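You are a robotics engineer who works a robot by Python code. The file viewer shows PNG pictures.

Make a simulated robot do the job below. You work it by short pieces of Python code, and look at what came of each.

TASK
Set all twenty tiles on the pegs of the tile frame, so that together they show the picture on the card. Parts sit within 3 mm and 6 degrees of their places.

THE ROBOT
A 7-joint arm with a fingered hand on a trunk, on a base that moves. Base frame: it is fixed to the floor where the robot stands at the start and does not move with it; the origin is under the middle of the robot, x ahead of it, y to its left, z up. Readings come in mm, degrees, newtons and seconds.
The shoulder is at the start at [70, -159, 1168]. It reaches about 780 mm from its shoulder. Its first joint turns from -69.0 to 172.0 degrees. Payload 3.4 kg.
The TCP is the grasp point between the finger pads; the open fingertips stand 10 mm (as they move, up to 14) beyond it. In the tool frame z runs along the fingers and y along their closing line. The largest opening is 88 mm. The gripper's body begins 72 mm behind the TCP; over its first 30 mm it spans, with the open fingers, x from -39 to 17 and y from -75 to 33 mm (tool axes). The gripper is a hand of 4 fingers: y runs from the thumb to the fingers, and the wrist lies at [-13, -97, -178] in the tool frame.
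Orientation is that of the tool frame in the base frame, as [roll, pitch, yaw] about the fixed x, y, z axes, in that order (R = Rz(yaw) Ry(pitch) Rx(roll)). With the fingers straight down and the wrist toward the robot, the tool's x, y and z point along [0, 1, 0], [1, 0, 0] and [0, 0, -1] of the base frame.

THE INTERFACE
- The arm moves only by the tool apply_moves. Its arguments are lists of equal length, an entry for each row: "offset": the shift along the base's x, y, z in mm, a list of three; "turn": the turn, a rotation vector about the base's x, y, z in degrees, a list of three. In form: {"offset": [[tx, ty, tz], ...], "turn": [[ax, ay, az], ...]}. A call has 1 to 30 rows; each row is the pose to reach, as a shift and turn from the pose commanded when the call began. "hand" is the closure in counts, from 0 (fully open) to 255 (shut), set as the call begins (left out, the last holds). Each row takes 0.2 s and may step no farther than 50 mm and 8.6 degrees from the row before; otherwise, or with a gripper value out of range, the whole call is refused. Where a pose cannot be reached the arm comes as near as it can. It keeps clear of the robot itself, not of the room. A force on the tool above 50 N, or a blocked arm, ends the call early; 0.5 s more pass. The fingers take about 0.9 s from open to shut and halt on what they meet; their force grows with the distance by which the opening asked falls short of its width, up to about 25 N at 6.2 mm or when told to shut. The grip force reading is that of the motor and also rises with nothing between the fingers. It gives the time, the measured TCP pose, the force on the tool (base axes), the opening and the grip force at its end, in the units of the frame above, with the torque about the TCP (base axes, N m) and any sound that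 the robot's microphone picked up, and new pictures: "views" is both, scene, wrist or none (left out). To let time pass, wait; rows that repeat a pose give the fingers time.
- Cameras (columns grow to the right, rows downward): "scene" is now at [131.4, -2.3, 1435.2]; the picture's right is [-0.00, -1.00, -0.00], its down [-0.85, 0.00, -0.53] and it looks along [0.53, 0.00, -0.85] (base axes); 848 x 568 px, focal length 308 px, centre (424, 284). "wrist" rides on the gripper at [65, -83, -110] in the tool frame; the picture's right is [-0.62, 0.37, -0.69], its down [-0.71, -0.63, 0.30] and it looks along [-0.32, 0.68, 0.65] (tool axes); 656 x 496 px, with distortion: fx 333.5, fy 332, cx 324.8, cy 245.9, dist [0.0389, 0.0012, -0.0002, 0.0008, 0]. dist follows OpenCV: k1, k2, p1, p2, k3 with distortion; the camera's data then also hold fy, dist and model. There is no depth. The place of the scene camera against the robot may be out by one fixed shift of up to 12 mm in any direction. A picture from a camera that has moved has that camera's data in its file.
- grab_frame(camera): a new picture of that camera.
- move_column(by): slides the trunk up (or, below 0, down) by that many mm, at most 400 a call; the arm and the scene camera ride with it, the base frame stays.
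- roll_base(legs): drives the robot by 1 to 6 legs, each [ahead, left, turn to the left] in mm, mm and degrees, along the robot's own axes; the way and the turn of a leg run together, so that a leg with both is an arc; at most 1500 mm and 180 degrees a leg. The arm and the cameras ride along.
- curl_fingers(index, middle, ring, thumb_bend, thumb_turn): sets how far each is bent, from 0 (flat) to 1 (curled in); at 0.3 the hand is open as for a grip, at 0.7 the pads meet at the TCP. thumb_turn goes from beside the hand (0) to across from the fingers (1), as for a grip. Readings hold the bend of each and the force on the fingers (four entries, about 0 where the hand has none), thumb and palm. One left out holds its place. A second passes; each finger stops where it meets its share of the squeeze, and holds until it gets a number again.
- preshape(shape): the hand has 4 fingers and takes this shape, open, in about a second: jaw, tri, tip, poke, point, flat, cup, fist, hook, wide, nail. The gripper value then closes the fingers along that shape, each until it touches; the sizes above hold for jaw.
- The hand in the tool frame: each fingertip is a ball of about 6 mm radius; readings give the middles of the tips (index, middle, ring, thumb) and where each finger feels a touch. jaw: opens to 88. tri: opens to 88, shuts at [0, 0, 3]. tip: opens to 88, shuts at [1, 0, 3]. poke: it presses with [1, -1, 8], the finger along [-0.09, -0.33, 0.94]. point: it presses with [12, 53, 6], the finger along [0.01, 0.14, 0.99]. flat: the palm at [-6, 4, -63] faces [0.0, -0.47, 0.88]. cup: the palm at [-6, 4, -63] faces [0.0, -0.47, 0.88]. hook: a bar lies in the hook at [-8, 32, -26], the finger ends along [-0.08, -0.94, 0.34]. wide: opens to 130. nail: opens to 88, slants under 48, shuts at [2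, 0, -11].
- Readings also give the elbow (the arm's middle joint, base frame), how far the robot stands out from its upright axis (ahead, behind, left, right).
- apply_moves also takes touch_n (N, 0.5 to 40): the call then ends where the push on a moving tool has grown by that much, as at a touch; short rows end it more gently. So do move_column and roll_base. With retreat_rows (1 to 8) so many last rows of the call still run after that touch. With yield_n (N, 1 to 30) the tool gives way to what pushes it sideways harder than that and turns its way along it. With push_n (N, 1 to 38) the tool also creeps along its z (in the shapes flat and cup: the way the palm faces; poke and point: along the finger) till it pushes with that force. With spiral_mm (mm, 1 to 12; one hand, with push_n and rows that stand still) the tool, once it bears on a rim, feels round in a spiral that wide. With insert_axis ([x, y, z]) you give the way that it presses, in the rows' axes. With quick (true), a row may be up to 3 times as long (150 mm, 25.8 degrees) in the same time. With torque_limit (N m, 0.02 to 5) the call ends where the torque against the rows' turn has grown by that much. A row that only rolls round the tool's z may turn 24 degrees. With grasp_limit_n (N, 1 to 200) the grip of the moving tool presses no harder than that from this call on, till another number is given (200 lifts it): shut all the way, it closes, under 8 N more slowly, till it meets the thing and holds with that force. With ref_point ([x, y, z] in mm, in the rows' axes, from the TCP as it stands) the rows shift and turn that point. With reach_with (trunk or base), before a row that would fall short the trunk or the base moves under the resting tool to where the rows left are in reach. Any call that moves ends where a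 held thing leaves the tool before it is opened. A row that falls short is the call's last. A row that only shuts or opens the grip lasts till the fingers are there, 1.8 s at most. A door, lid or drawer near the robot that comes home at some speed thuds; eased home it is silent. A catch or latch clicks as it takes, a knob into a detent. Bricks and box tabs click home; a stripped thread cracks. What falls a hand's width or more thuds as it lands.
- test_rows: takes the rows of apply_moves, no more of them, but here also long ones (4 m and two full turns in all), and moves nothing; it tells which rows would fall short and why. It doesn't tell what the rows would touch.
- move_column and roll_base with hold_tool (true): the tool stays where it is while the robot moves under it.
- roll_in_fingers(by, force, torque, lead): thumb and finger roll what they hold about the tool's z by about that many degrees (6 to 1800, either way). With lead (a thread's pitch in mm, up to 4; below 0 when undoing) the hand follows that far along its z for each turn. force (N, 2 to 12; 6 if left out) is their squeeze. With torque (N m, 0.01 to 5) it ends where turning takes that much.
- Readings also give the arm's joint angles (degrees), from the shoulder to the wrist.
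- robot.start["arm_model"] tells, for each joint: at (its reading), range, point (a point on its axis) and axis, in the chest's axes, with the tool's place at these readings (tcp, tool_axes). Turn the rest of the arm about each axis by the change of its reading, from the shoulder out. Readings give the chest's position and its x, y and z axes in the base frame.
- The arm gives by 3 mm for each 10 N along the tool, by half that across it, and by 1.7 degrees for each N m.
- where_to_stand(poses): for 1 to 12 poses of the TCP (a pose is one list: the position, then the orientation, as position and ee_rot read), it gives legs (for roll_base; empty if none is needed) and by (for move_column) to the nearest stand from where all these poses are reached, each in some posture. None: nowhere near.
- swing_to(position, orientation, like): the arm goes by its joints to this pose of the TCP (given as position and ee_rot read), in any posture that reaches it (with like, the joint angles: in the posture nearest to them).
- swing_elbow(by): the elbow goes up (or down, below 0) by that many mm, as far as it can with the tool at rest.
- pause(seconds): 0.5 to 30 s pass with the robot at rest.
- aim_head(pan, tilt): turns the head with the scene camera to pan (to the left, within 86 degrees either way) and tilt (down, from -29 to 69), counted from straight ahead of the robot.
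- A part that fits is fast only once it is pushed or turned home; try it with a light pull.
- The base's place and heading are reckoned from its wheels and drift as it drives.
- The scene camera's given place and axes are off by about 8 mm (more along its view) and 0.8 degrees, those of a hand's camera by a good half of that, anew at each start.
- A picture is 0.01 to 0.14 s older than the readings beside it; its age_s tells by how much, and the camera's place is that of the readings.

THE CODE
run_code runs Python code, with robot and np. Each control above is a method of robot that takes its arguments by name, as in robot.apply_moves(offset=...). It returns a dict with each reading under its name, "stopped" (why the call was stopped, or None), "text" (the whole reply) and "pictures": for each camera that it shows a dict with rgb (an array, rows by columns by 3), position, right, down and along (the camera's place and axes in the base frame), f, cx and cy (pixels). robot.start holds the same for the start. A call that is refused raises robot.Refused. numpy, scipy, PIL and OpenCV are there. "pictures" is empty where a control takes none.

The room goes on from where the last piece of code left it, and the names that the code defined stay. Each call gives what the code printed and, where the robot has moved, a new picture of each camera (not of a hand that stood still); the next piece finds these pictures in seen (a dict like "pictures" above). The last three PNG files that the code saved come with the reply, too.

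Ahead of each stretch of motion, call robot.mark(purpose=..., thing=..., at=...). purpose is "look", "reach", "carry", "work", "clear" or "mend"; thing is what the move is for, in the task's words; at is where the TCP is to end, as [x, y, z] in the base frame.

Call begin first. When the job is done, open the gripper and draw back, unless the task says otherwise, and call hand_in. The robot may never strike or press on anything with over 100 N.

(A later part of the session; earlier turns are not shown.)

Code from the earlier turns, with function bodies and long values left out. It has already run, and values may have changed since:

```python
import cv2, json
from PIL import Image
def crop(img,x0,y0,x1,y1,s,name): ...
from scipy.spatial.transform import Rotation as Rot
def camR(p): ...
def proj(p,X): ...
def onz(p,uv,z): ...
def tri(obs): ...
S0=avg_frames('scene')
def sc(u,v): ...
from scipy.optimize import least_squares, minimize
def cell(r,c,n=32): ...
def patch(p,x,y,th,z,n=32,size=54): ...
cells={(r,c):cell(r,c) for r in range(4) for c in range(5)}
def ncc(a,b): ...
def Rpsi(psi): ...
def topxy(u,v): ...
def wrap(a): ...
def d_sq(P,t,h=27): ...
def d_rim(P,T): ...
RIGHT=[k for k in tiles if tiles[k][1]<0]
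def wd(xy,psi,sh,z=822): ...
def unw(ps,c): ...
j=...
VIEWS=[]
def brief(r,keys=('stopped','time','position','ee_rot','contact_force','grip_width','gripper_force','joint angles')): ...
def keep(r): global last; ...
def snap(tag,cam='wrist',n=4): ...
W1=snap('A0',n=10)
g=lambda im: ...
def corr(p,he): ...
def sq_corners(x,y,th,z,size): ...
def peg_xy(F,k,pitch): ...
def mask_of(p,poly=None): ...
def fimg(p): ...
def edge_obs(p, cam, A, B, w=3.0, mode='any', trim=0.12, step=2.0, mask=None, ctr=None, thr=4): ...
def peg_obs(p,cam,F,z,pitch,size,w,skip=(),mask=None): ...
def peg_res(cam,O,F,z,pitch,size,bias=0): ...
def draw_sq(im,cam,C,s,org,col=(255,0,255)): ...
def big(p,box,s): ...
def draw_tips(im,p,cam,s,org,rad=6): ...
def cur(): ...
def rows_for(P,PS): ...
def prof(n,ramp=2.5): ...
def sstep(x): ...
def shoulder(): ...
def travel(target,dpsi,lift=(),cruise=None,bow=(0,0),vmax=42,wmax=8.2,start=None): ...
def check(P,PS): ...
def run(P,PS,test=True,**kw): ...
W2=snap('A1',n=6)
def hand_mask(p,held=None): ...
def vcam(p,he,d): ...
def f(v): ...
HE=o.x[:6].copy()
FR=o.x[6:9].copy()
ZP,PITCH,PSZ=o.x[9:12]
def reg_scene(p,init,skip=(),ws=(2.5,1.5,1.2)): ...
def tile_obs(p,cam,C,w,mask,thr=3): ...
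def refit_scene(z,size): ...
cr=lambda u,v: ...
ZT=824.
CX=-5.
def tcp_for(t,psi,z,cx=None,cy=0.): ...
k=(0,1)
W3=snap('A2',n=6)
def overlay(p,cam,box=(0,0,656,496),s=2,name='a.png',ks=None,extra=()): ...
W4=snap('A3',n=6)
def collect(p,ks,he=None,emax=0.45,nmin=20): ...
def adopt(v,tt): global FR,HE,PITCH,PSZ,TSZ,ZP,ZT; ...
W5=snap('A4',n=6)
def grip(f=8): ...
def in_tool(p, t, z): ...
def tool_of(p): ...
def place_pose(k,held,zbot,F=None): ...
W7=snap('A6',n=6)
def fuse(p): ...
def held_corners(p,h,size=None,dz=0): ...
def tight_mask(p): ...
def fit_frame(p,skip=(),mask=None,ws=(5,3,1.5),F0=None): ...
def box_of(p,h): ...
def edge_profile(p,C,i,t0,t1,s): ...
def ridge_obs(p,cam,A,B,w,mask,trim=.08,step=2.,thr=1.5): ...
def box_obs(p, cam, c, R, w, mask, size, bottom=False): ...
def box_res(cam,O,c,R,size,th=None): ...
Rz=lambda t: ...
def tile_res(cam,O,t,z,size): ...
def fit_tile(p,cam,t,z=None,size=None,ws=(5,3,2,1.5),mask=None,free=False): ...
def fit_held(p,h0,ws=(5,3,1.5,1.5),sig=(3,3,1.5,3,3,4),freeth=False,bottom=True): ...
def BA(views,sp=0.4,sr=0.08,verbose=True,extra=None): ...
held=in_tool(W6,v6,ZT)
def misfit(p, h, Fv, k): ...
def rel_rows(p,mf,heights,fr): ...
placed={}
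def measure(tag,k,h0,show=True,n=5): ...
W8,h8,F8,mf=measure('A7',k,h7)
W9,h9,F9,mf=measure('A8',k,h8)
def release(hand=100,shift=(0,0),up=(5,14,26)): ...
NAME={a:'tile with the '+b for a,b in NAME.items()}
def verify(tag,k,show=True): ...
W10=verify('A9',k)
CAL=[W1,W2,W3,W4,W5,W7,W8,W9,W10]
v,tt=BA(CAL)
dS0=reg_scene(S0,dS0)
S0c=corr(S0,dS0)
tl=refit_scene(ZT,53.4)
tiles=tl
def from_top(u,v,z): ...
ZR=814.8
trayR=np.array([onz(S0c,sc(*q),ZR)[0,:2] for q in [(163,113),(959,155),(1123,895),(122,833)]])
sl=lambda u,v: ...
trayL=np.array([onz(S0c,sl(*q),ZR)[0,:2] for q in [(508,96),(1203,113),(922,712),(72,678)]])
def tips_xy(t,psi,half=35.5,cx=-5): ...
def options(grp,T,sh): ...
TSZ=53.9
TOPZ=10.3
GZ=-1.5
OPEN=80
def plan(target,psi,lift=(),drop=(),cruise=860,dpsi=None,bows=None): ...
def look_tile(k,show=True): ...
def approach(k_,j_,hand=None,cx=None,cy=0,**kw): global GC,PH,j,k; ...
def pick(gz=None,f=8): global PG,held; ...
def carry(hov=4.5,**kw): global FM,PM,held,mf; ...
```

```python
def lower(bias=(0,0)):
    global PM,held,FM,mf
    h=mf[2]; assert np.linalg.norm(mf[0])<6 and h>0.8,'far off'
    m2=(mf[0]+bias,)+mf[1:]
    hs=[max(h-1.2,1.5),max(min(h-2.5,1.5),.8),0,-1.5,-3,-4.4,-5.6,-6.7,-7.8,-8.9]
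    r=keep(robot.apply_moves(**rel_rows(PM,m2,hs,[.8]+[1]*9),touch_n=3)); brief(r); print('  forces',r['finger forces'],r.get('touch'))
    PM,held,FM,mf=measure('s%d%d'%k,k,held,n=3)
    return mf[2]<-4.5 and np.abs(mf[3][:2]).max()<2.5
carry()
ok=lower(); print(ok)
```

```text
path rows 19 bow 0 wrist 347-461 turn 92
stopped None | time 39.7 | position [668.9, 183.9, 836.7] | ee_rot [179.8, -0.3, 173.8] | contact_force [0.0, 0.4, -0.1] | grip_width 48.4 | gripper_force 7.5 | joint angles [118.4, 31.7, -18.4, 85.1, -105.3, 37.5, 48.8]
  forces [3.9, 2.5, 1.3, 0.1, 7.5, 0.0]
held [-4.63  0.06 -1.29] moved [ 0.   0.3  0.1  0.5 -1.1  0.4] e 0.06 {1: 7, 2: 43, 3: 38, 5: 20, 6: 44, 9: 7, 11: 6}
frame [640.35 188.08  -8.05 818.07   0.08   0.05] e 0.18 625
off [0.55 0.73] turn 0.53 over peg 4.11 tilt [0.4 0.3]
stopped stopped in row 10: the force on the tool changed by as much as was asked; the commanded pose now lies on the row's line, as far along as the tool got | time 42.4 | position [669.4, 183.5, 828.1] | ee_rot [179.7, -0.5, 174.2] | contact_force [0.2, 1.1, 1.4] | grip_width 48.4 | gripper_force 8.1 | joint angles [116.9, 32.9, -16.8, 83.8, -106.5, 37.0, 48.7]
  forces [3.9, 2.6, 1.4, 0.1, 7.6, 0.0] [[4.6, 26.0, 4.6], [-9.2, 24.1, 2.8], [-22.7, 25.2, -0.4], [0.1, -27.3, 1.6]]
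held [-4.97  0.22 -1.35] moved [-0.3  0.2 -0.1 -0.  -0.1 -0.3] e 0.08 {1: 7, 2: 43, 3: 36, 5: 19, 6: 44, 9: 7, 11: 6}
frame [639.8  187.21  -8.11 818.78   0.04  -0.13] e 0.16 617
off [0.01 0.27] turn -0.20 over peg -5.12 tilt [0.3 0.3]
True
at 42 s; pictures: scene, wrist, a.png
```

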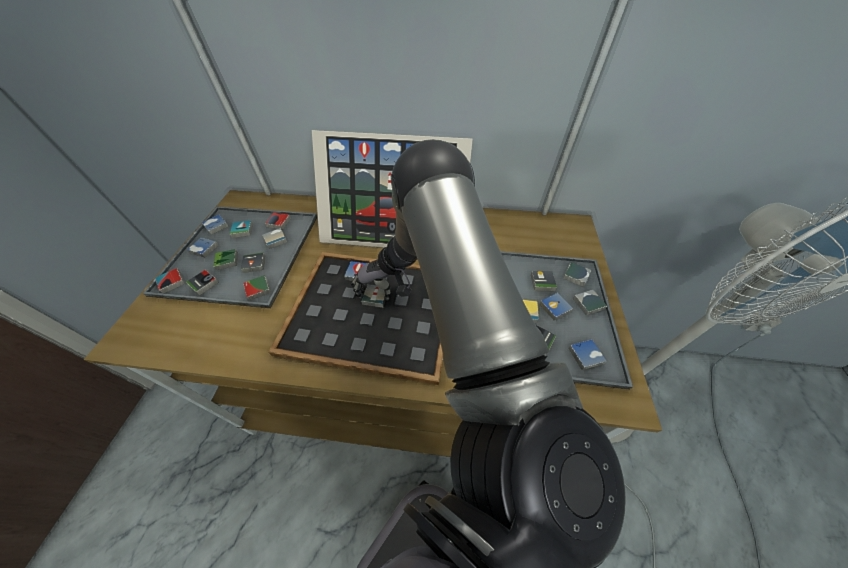

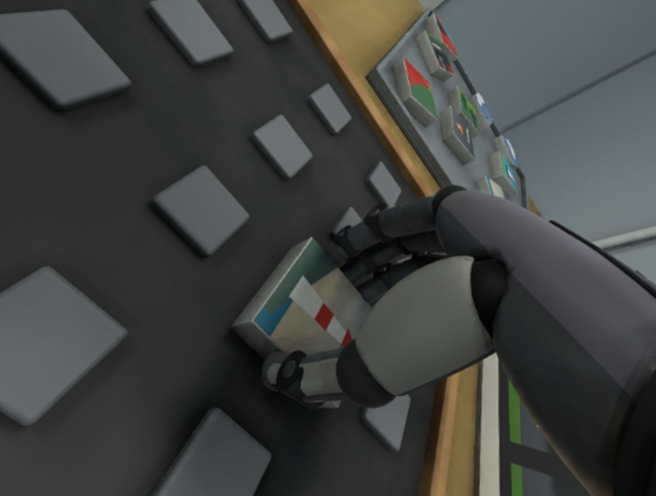

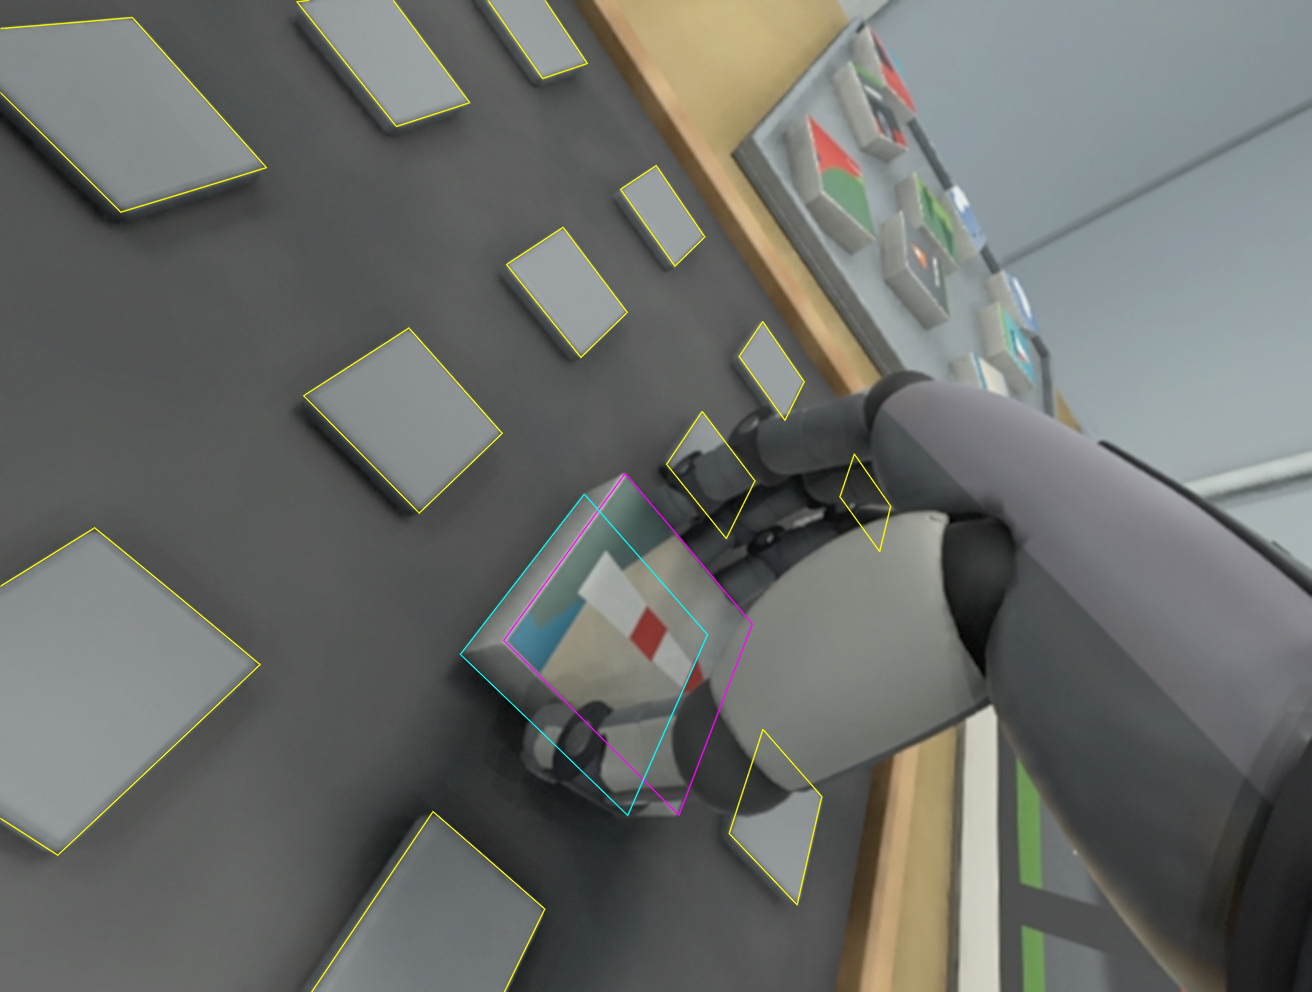

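```python
release(); verify('v12',k,show=False)
approach((1,1),1); pick(); carry()
```

```text
stopped None | time 44.0 | position [668.1, 184.7, 852.7] | ee_rot [179.7, -0.5, 174.3] | contact_force [0.1, -1.2, 0.2] | grip_width 53.8 | gripper_force 0.1 | joint angles [121.6, 30.9, -20.0, 86.7, -107.5, 38.1, 50.9]
  tips [[4.8, 31.8, 4.7], [-9.4, 31.8, 2.6], [-23.2, 33.0, 0.3], [0.0, -33.9, 2.4]]
  seated (1, 2) dx dy top turn [-0.15 -0.39 10.89  0.05] e 0.03 91
  frame [640.09 187.69  -8.03 818.23   0.04  -0.08] 593
path rows 17 bow 0 wrist 412-523 turn -114
stopped None | time 48.6 | position [772.1, -344.1, 844.7] | ee_rot [-179.7, -0.1, 59.9] | contact_force [0.1, -0.3, -0.2] | grip_width 60.2 | gripper_force 0.0 | joint angles [126.8, 68.9, -59.2, 60.9, -104.8, 16.3, 124.1]
tile (1, 1) [ 766.  -348.2 -120.2] moved [-1.6 -0.2 -0.1] [4, 15, 44, 17] e 0.09
stopped None | time 49.9 | position [768.8, -344.4, 823.0] | ee_rot [179.9, -0.3, 59.8] | contact_force [0.3, 0.2, 0.0] | grip_width 60.2 | gripper_force 0.0 | joint angles [128.1, 72.8, -55.1, 59.9, -103.4, 12.4, 118.0]
stopped None | time 50.9 | position [768.5, -344.4, 822.8] | ee_rot [179.9, -0.3, 59.8] | contact_force [0.1, 0.7, 0.2] | grip_width 50.4 | gripper_force 8.3 | joint angles [128.0, 72.8, -55.1, 59.9, -103.5, 12.4, 118.0]
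  tips [[4.5, 31.2, 2.9], [-9.6, 31.3, 3.2], [-23.0, 30.5, 0.3], [0.7, -32.1, 3.0]] forces [3.1, 1.8, 1.3, 0.0, 6.1, 0.0] touch [[5.2, 28.0, 2.7], [-9.1, 26.2, 3.6], [-22.7, 25.8, -0.5], [-0.1, -26.9, 3.0]]
in hand [-4.5   1.07 -0.19] [-0.2  0.7  0.1  0.1  0.1  1.8] e 0.03 {1: 15, 2: 42, 3: 35}
path rows 22 bow 0 wrist 412-525 turn 114
stopped None | time 56.5 | position [678.5, 248.5, 836.6] | ee_rot [179.7, 0.1, 174.1] | contact_force [0.1, -0.3, 0.6] | grip_width 49.4 | gripper_force 7.9 | joint angles [111.4, 22.8, -16.4, 75.0, -103.2, 38.5, 58.9]
  forces [3.6, 2.3, 1.4, 0.1, 7.3, 0.0]
held [-4.63  1.12 -0.25] moved [-0.1  0.  -0.1  0.1  0.3  0.5] e 0.06 {1: 15, 2: 42, 3: 31, 5: 20, 6: 44, 9: 6, 11: 6}
frame [640.25 186.44  -8.04 818.09   0.04  -0.1 ] e 0.13 417
off [1.54 0.93] turn 0.22 over peg 3.39 tilt [0.1 0.1]
at 57 s; pictures: scene, wrist, h.png, a.png
```

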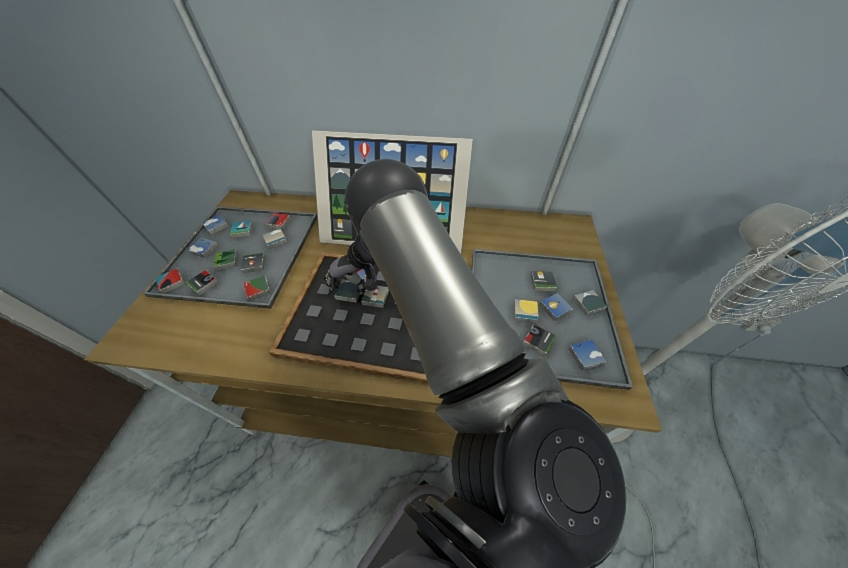

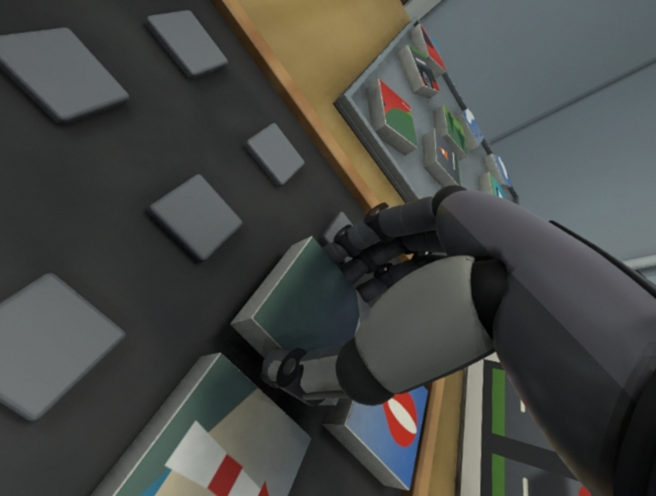

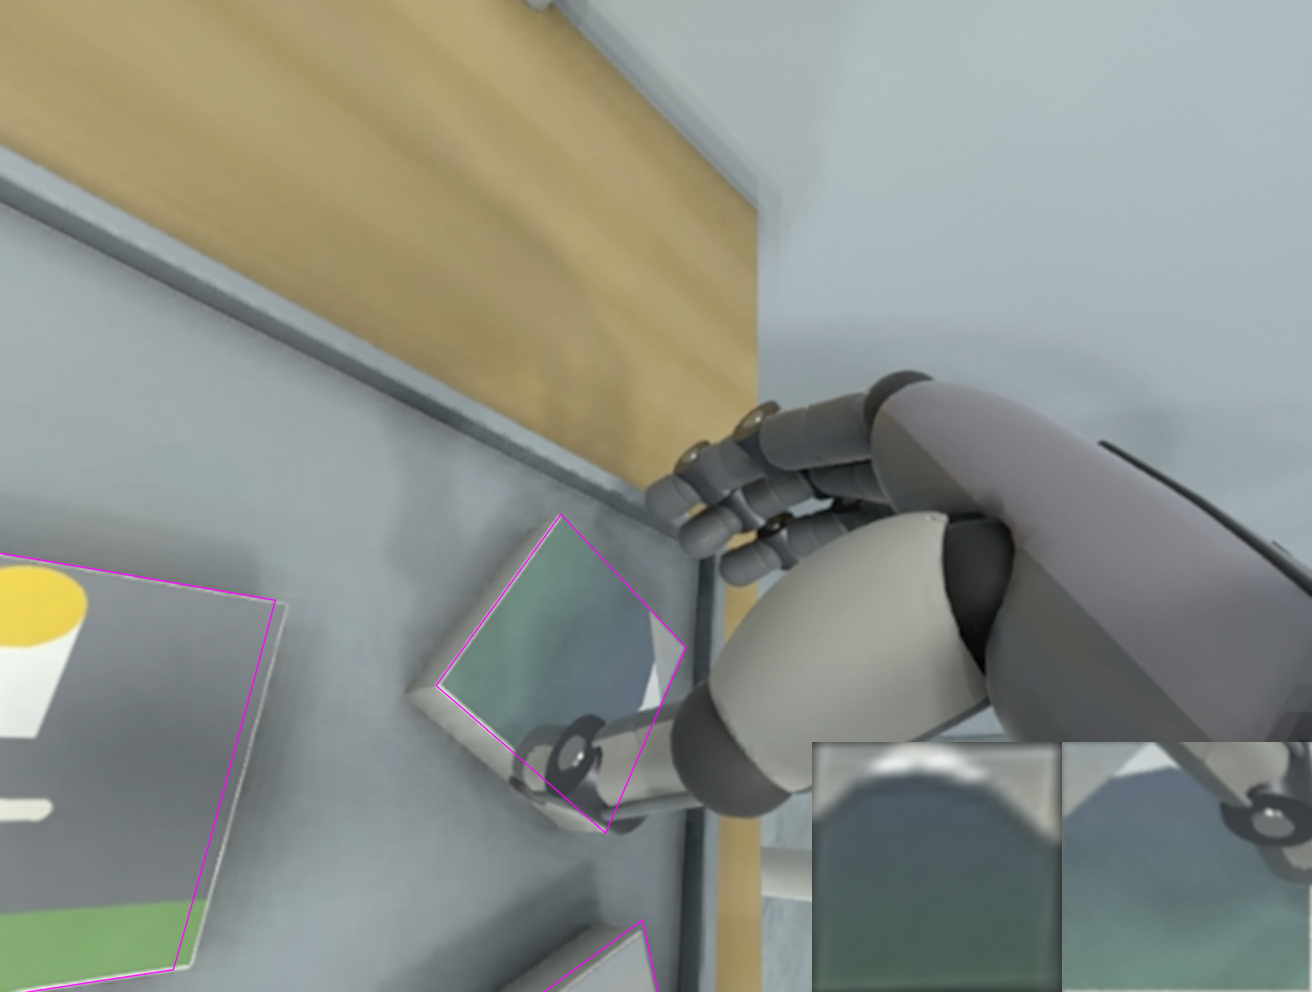

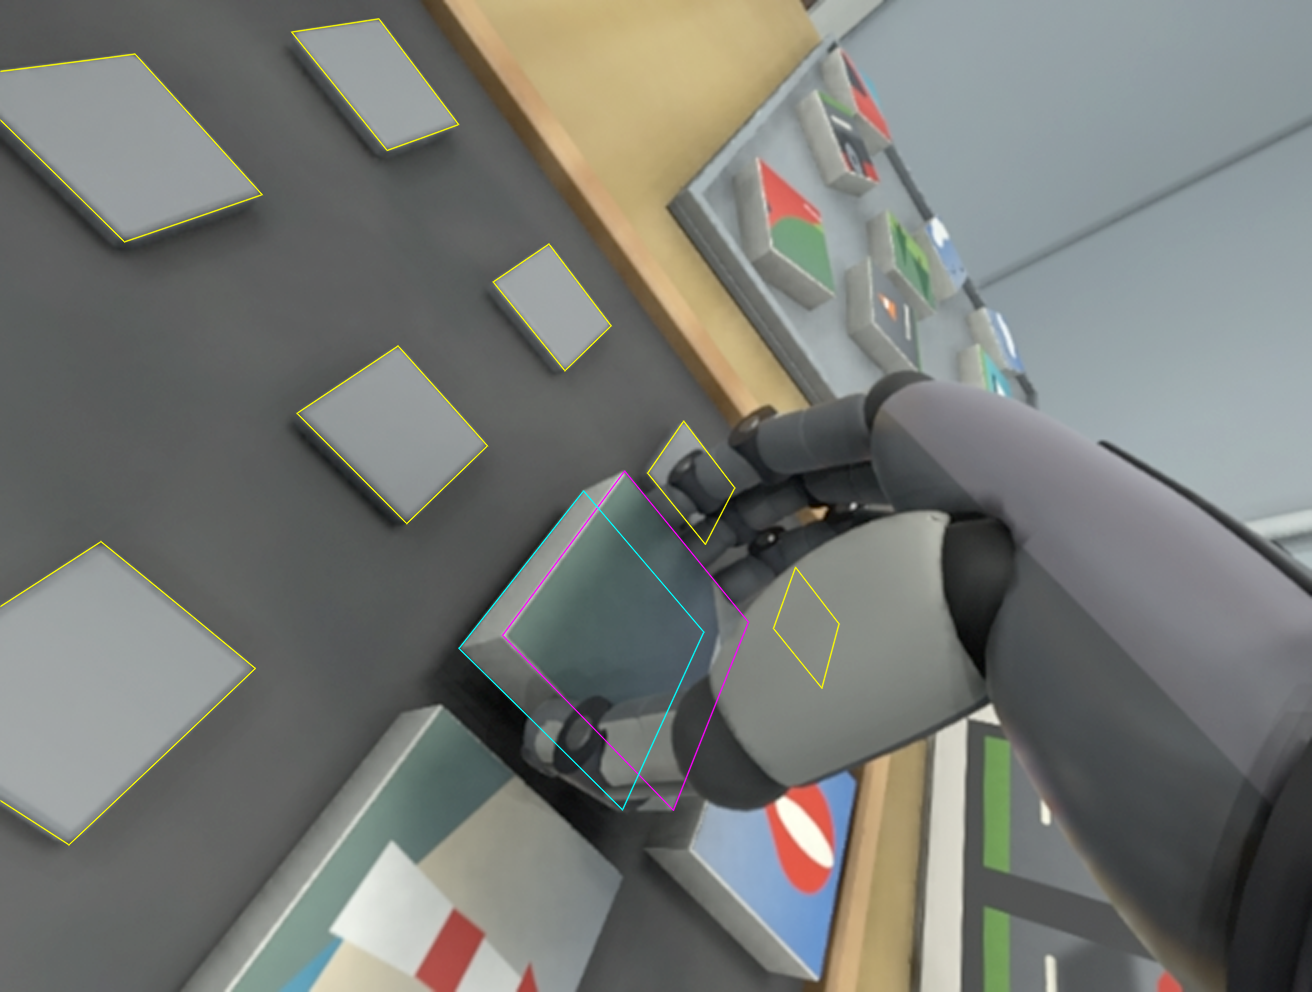

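```python
ok=lower(); print(ok); crop(g(PM['rgb']),190,290,370,450,7,'b.png')
```

```text
stopped stopped in row 10: the force on the tool changed by as much as was asked; the commanded pose now lies on the row's line, as far along as the tool got | time 59.1 | position [678.5, 249.4, 827.7] | ee_rot [179.7, 0.1, 174.1] | contact_force [0.6, 0.4, 1.9] | grip_width 49.3 | gripper_force 8.0 | joint angles [109.4, 22.9, -15.9, 73.3, -102.7, 38.7, 58.9]
  forces [3.5, 2.5, 2.0, 0.0, 7.8, 0.0] [[5.0, 27.1, 4.4], [-8.7, 26.0, 3.4], [-22.6, 26.2, -0.6], [0.5, -27.2, 3.2]]
held [-4.8   1.26 -0.49] moved [-0.2  0.1 -0.2  0.1 -0.4 -0.3] e 0.07 {1: 15, 2: 42, 3: 33, 5: 20, 6: 44, 9: 7, 11: 6}
frame [639.86 187.    -8.08 817.83  -0.08  -0.07] e 0.11 406
off [0.07 0.04] turn -0.11 over peg -5.14 tilt [0.3 0.4]
True
at 59 s; pictures: scene, wrist, a.png, b.png
```

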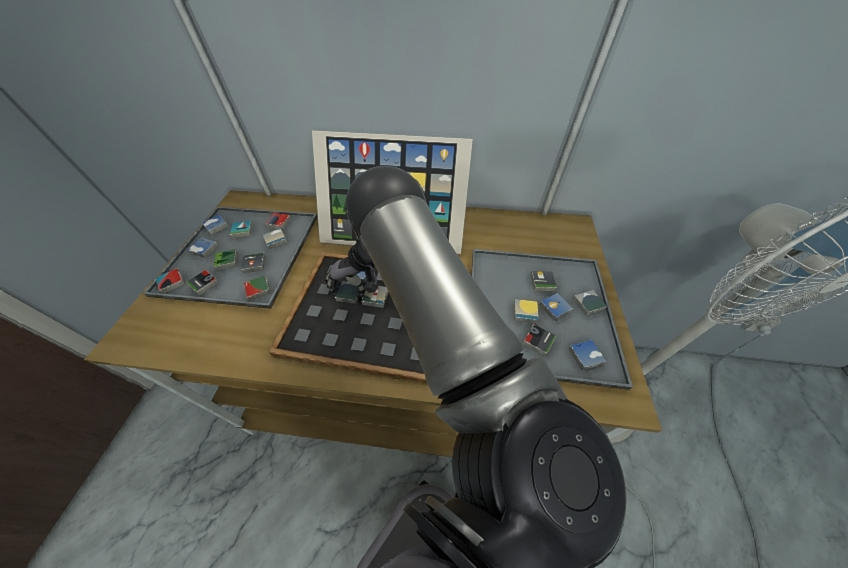

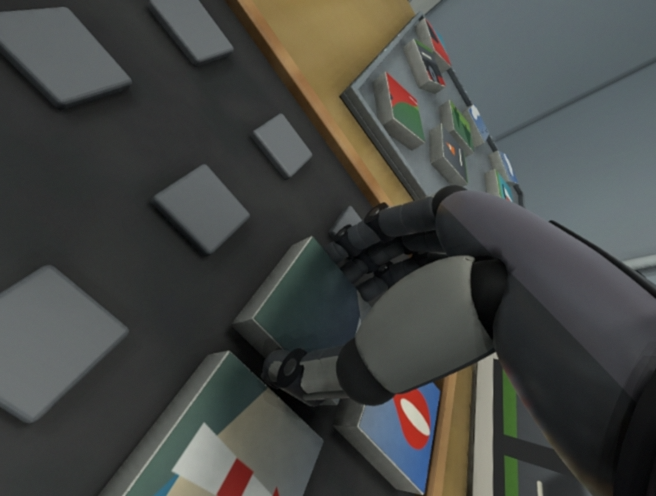

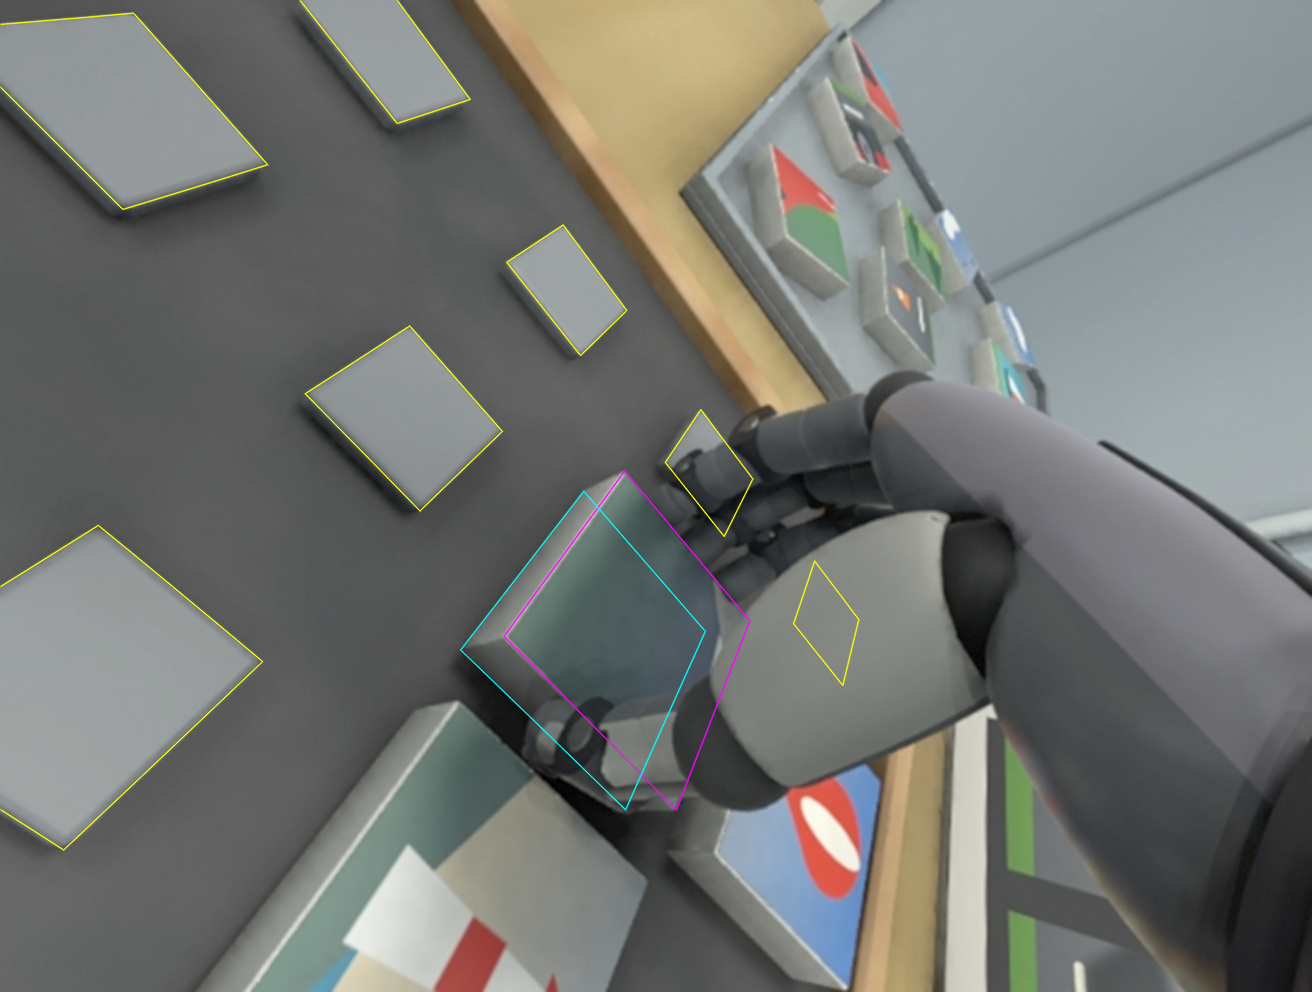

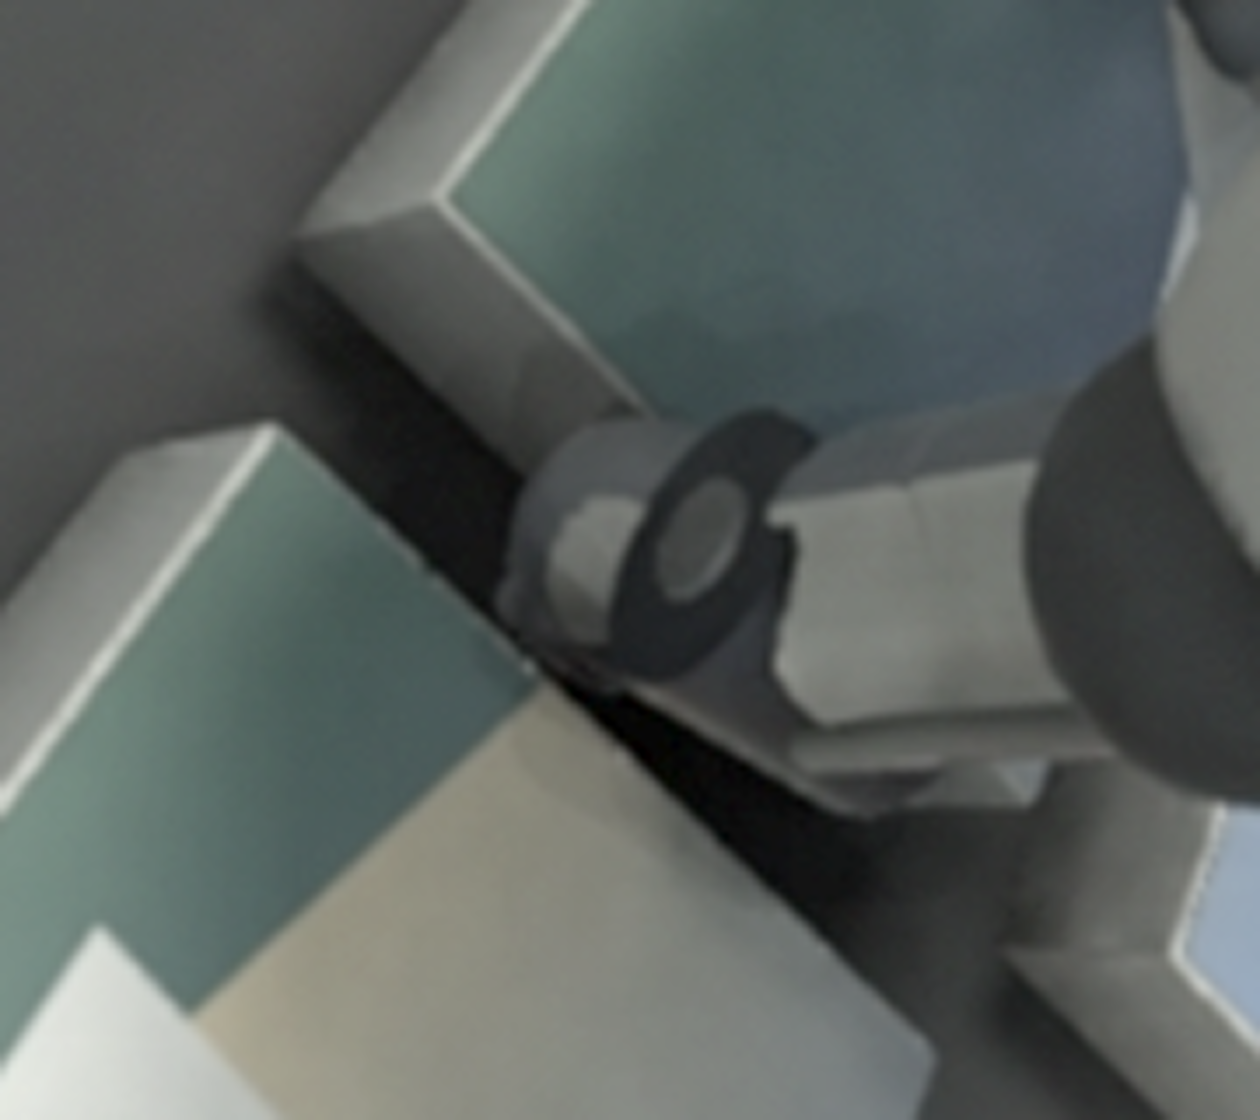

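```python
def ydir(a): return (Rpsi(cur()[2])[:2,1]*a).round(2).tolist()
release(shift=ydir(0.5)); verify('v11',k,show=False)
approach((1,0),0); pick(); carry(); ok=lower(); print(ok)
```

```text
stopped None | time 60.7 | position [679.8, 251.1, 853.4] | ee_rot [179.7, 0.2, 174.1] | contact_force [0.1, -0.2, 0.5] | grip_width 54.5 | gripper_force 0.2 | joint angles [113.6, 21.5, -18.3, 75.9, -103.8, 39.7, 60.9]
  tips [[5.0, 33.7, 4.3], [-9.6, 32.6, 3.0], [-23.2, 33.1, -0.3], [0.0, -34.0, 3.0]]
  seated (1, 2) dx dy top turn [-0.01 -0.5  11.14  0.18] e 0.03 93
  seated (1, 1) dx dy top turn [ 0.49  0.46 10.83  0.08] e 0.04 104
  frame [640.29 186.91  -8.07 817.95   0.03   0.  ] 383
path rows 17 bow 0 wrist 406-510 turn -64
stopped None | time 65.3 | position [675.2, -349.5, 845.1] | ee_rot [-179.8, 0.0, 110.6] | contact_force [0.8, -0.5, 0.1] | grip_width 60.5 | gripper_force 0.1 | joint angles [139.6, 74.6, -84.7, 67.9, -86.3, 60.0, 60.2]
tile (1, 0) [ 673.4 -352.7   20.6] moved [-3.6  1.5  0.1] [39, 8, 18, 41] e 0.05
stopped None | time 66.6 | position [672.8, -348.7, 822.9] | ee_rot [179.9, 0.1, 110.7] | contact_force [0.1, -0.6, 1.0] | grip_width 60.5 | gripper_force 0.0 | joint angles [139.9, 78.0, -81.9, 65.8, -86.6, 57.6, 58.2]
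stopped None | time 67.9 | position [672.7, -348.7, 822.7] | ee_rot [179.9, 0.1, 110.7] | contact_force [-0.9, -0.8, 0.5] | grip_width 49.2 | gripper_force 8.6 | joint angles [139.9, 78.1, -81.9, 65.8, -86.5, 57.6, 58.2]
  tips [[5.4, 31.0, 4.5], [-9.1, 31.2, 2.7], [-23.7, 29.9, -0.3], [0.3, -32.1, 3.3]] forces [3.9, 2.9, 1.1, 0.0, 8.0, 0.0] touch [[5.1, 27.1, 3.8], [-9.1, 25.9, 3.0], [-23.1, 25.3, 0.6], [1.4, -26.8, 3.8]]
in hand [-4.41  1.44  0.02] [-0.4  1.8 -0.1 -0.   0.1  2. ] e 0.06 {0: 37, 2: 16, 3: 42}
path rows 24 bow 0 wrist 358-518 turn -27
stopped None | time 74.2 | position [691.6, 321.6, 838.1] | ee_rot [179.9, -0.1, 83.9] | contact_force [0.2, 0.6, -0.4] | grip_width 47.8 | gripper_force 8.4 | joint angles [97.1, -15.4, -40.2, 64.3, 16.4, -23.1, 59.5]
  forces [3.3, 2.5, 1.1, 0.0, 7.0, 0.0]
held [-5.12  1.35 -0.64] moved [-0.7 -0.1 -0.7 -0.2  1.3 -0.3] e 0.07 {0: 37, 2: 15, 3: 37, 6: 19, 7: 44, 8: 6, 10: 6}
frame [642.9  185.65  -8.   817.27   0.1    0.19] e 0.15 179
off [ 3.51 -1.24] turn -0.18 over peg 5.39 tilt [-1.7  0.1]
stopped stopped in row 10: the force on the tool changed by as much as was asked; the commanded pose now lies on the row's line, as far along as the tool got | time 76.8 | position [694.8, 320.9, 826.0] | ee_rot [179.9, 1.7, 83.9] | contact_force [0.2, 2.1, 0.1] | grip_width 47.9 | gripper_force 8.6 | joint angles [94.0, -14.6, -42.0, 59.8, 15.6, -26.0, 60.7]
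  forces [3.6, 2.7, 1.3, 0.0, 7.5, 0.1] [[4.4, 27.0, 2.6], [-10.0, 26.5, 2.9], [-22.5, 26.1, -0.2], [-0.3, -27.3, 3.4]]
held [-5.3   1.65 -0.59] moved [-0.2  0.3  0.1  0.1 -0.   0.3] e 0.12 {0: 37, 2: 15, 3: 28, 6: 19, 7: 37, 8: 6, 10: 5}
frame [642.92 185.71  -8.03 815.81   0.05   0.19] e 0.16 176
off [-0.11 -0.6 ] turn 0.06 over peg -4.35 tilt [ 0.1 -0.2]
False
at 77 s; pictures: scene, wrist, h.png, a.png
```

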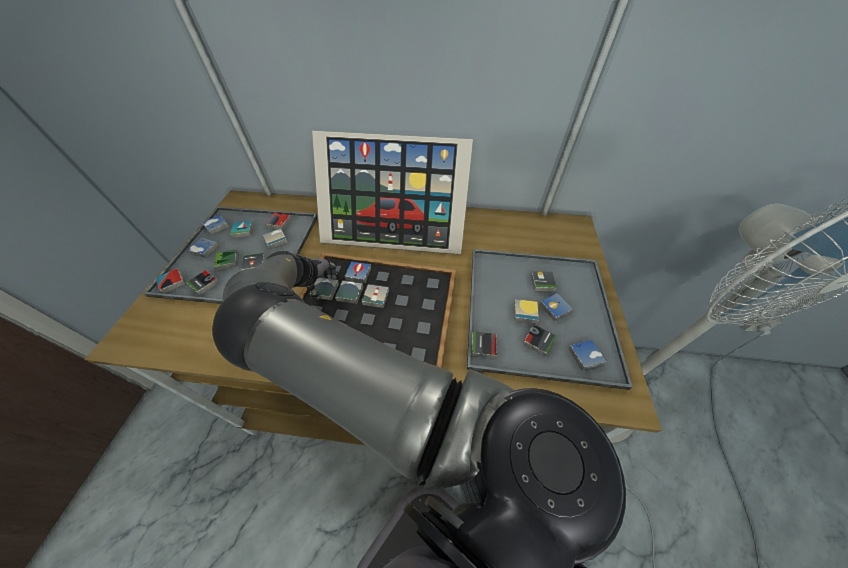

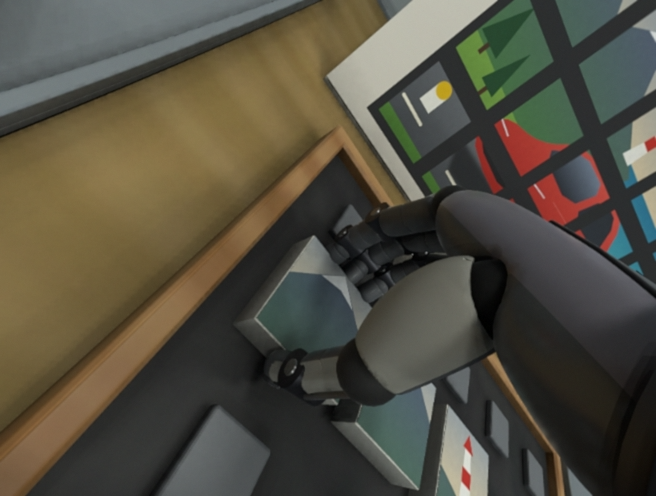

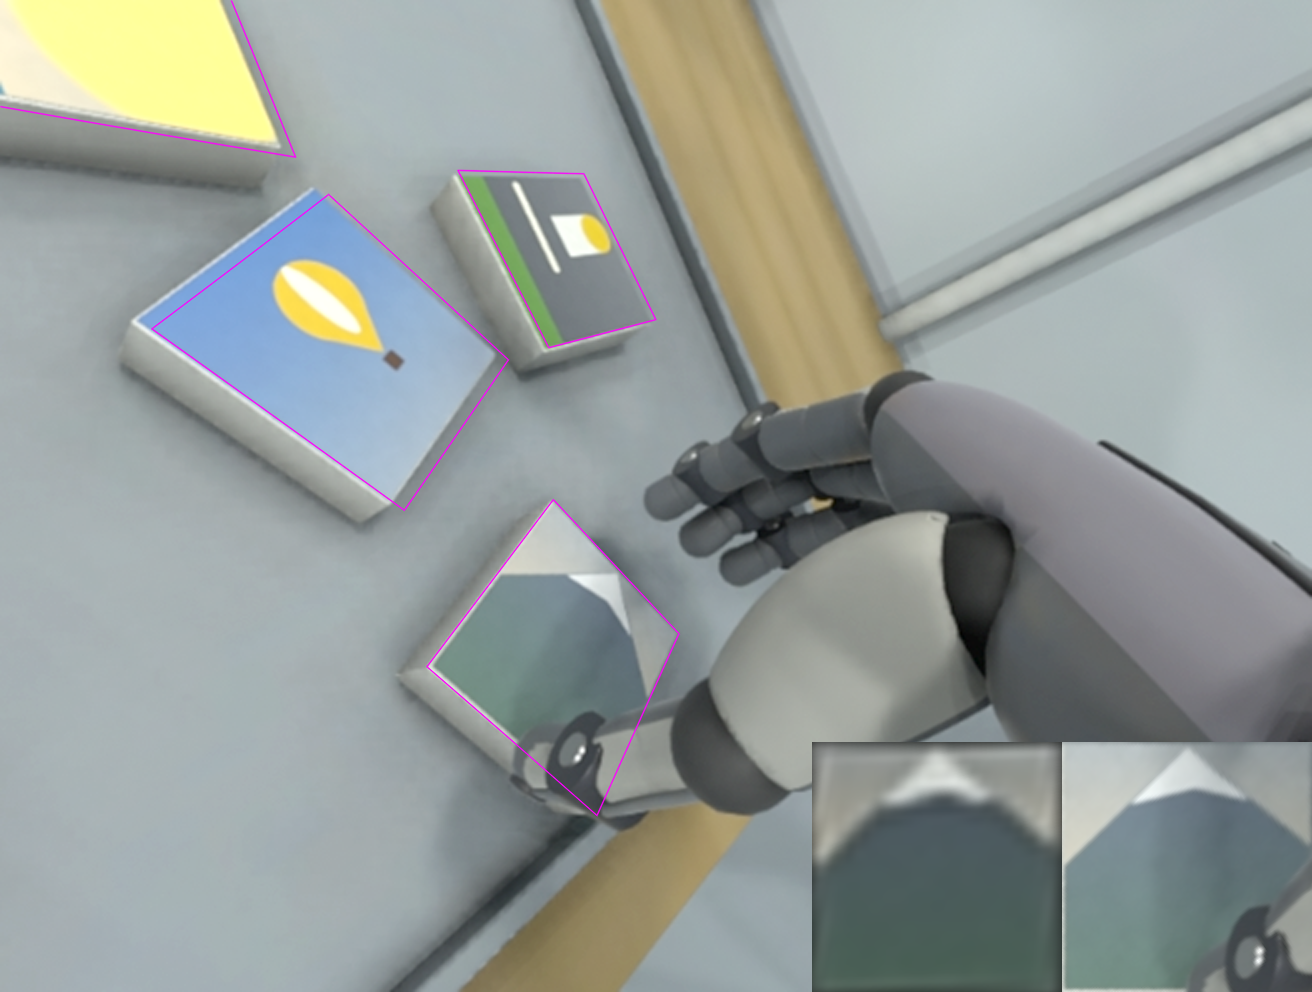

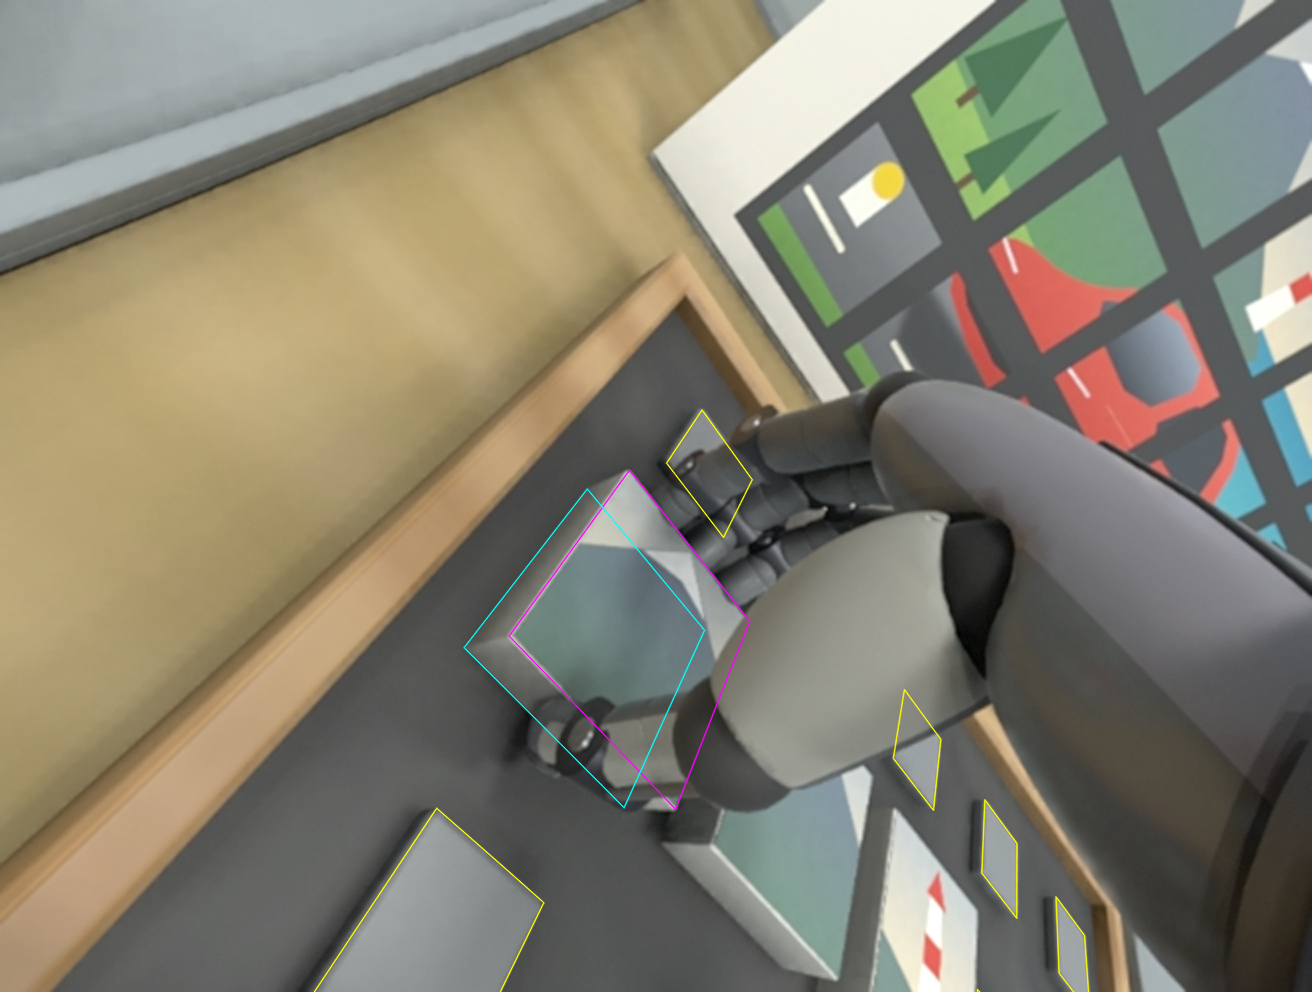

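```python
release(); verify('v10',k,show=False)
def occl(p,cam,m,keys,grow=4):
    m=m.copy()
    for kk in keys:
        C=np.vstack([sq_corners(*peg_xy(FR,kk,PITCH),FR[2],z,TSZ+grow) for z in(ZP-5,ZP+12)]); cc=(C-cam['position'])@camR(cam)
        if cc[:,2].min()>15 and np.abs(cc[:,:2]/cc[:,2:]).max()<3: cv2.fillConvexPoly(m,cv2.convexHull(proj(cam,C).round().astype(np.int32)),1)
    return m
# rim corners by triangulation, in the frame's own axes
def fcam(p,skip,h=None):
    m=occl(p,corr(p,HE),hand_mask(p,None if h is None else box_of(p,h)),skip); Fv,e,n=fit_frame(p,skip=skip,mask=m); return vcam(p,HE,np.r_[0,0,0,Fv[4:6],0]),Fv
def local_cam(p,skip=(),h=None):
    c,Fv=fcam(p,skip,h); R=Rz(-Fv[2]); c['position']=R@(c['position']-np.r_[Fv[:2],Fv[3]])
    for a in('right','down','along'): c[a]=R@c[a]
    return c
l1=local_cam(W1); l2=local_cam(W2)
print(tri([(l1,((1000+.5)/4-.5,250+(928+.5)/4-.5)),(l2,((962+.5)/4-.5,120+(562+.5)/4-.5))]))
for z in(0,1,2,3): print(z,onz(l2,[((962+.5)/4-.5,120+(562+.5)/4-.5),((1020+.5)/4-.5,120+(578+.5)/4-.5)],z).round(1).tolist(),onz(l1,[((1143+.5)/4-.5,(622+.5)/4-.5)],z).round(1))
print([ (p['tag']) for p in VIEWS]); print(placed)
```

```text
stopped None | time 78.5 | position [695.5, 321.5, 853.3] | ee_rot [179.8, 1.6, 83.9] | contact_force [0.2, -0.2, -0.5] | grip_width 53.5 | gripper_force 0.0 | joint angles [98.4, -15.4, -40.8, 63.4, 15.5, -26.3, 58.6]
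  tips [[4.4, 33.4, 3.1], [-10.2, 31.8, 3.6], [-22.8, 33.7, -0.4], [-0.8, -34.2, 2.6]]
  seated (1, 2) dx dy top turn [-0.61  1.45 12.05  0.03] e 0.04 60
  seated (1, 0) dx dy top turn [-0.29  0.26 11.26 -0.07] e 0.04 88
  frame [643.49 185.87  -8.05 817.82   0.     0.16] 176
(array([ 144.27682226, -179.26075414,    5.20919354]), [array([0.3, 0.1]), array([-0.3,  0.1])])
0 [[148.2, -179.7, 0.0], [158.3, -189.7, 0.0]] [[144.8 180.5   0. ]]
1 [[147.5, -179.6, 1.0], [157.5, -189.6, 1.0]] [[144.1 179.4   1. ]]
2 [[146.8, -179.6, 2.0], [156.8, -189.5, 2.0]] [[143.4 178.4   2. ]]
3 [[146.1, -179.5, 3.0], [156.1, -189.4, 3.0]] [[142.8 177.4   3. ]]
['A0', 'A0', 'A1', 'A2', 'A2', 'A3', 'A4', 'A5', 'A6', 'A7', 'A8', 'A9', 'h12', 'g12', 'm12', 's12', 'v12', 'h11', 'g11', 'm11', 's11', 'v11', 'h10', 'g10', 'm10', 's10', 'v10']
{(0, 1): array([ 0.67806466, -0.19647736, 10.33078485,  0.04119655]), (1, 2): array([-0.15046999, -0.38729301, 10.89028013,  0.05436179]), (1, 1): array([ 0.49130436,  0.45749397, 10.82773949,  0.0776241 ]), (1, 0): array([-0.29034469,  0.25722722, 11.25736949, -0.07096615])}
at 79 s; pictures: scene, wrist
```

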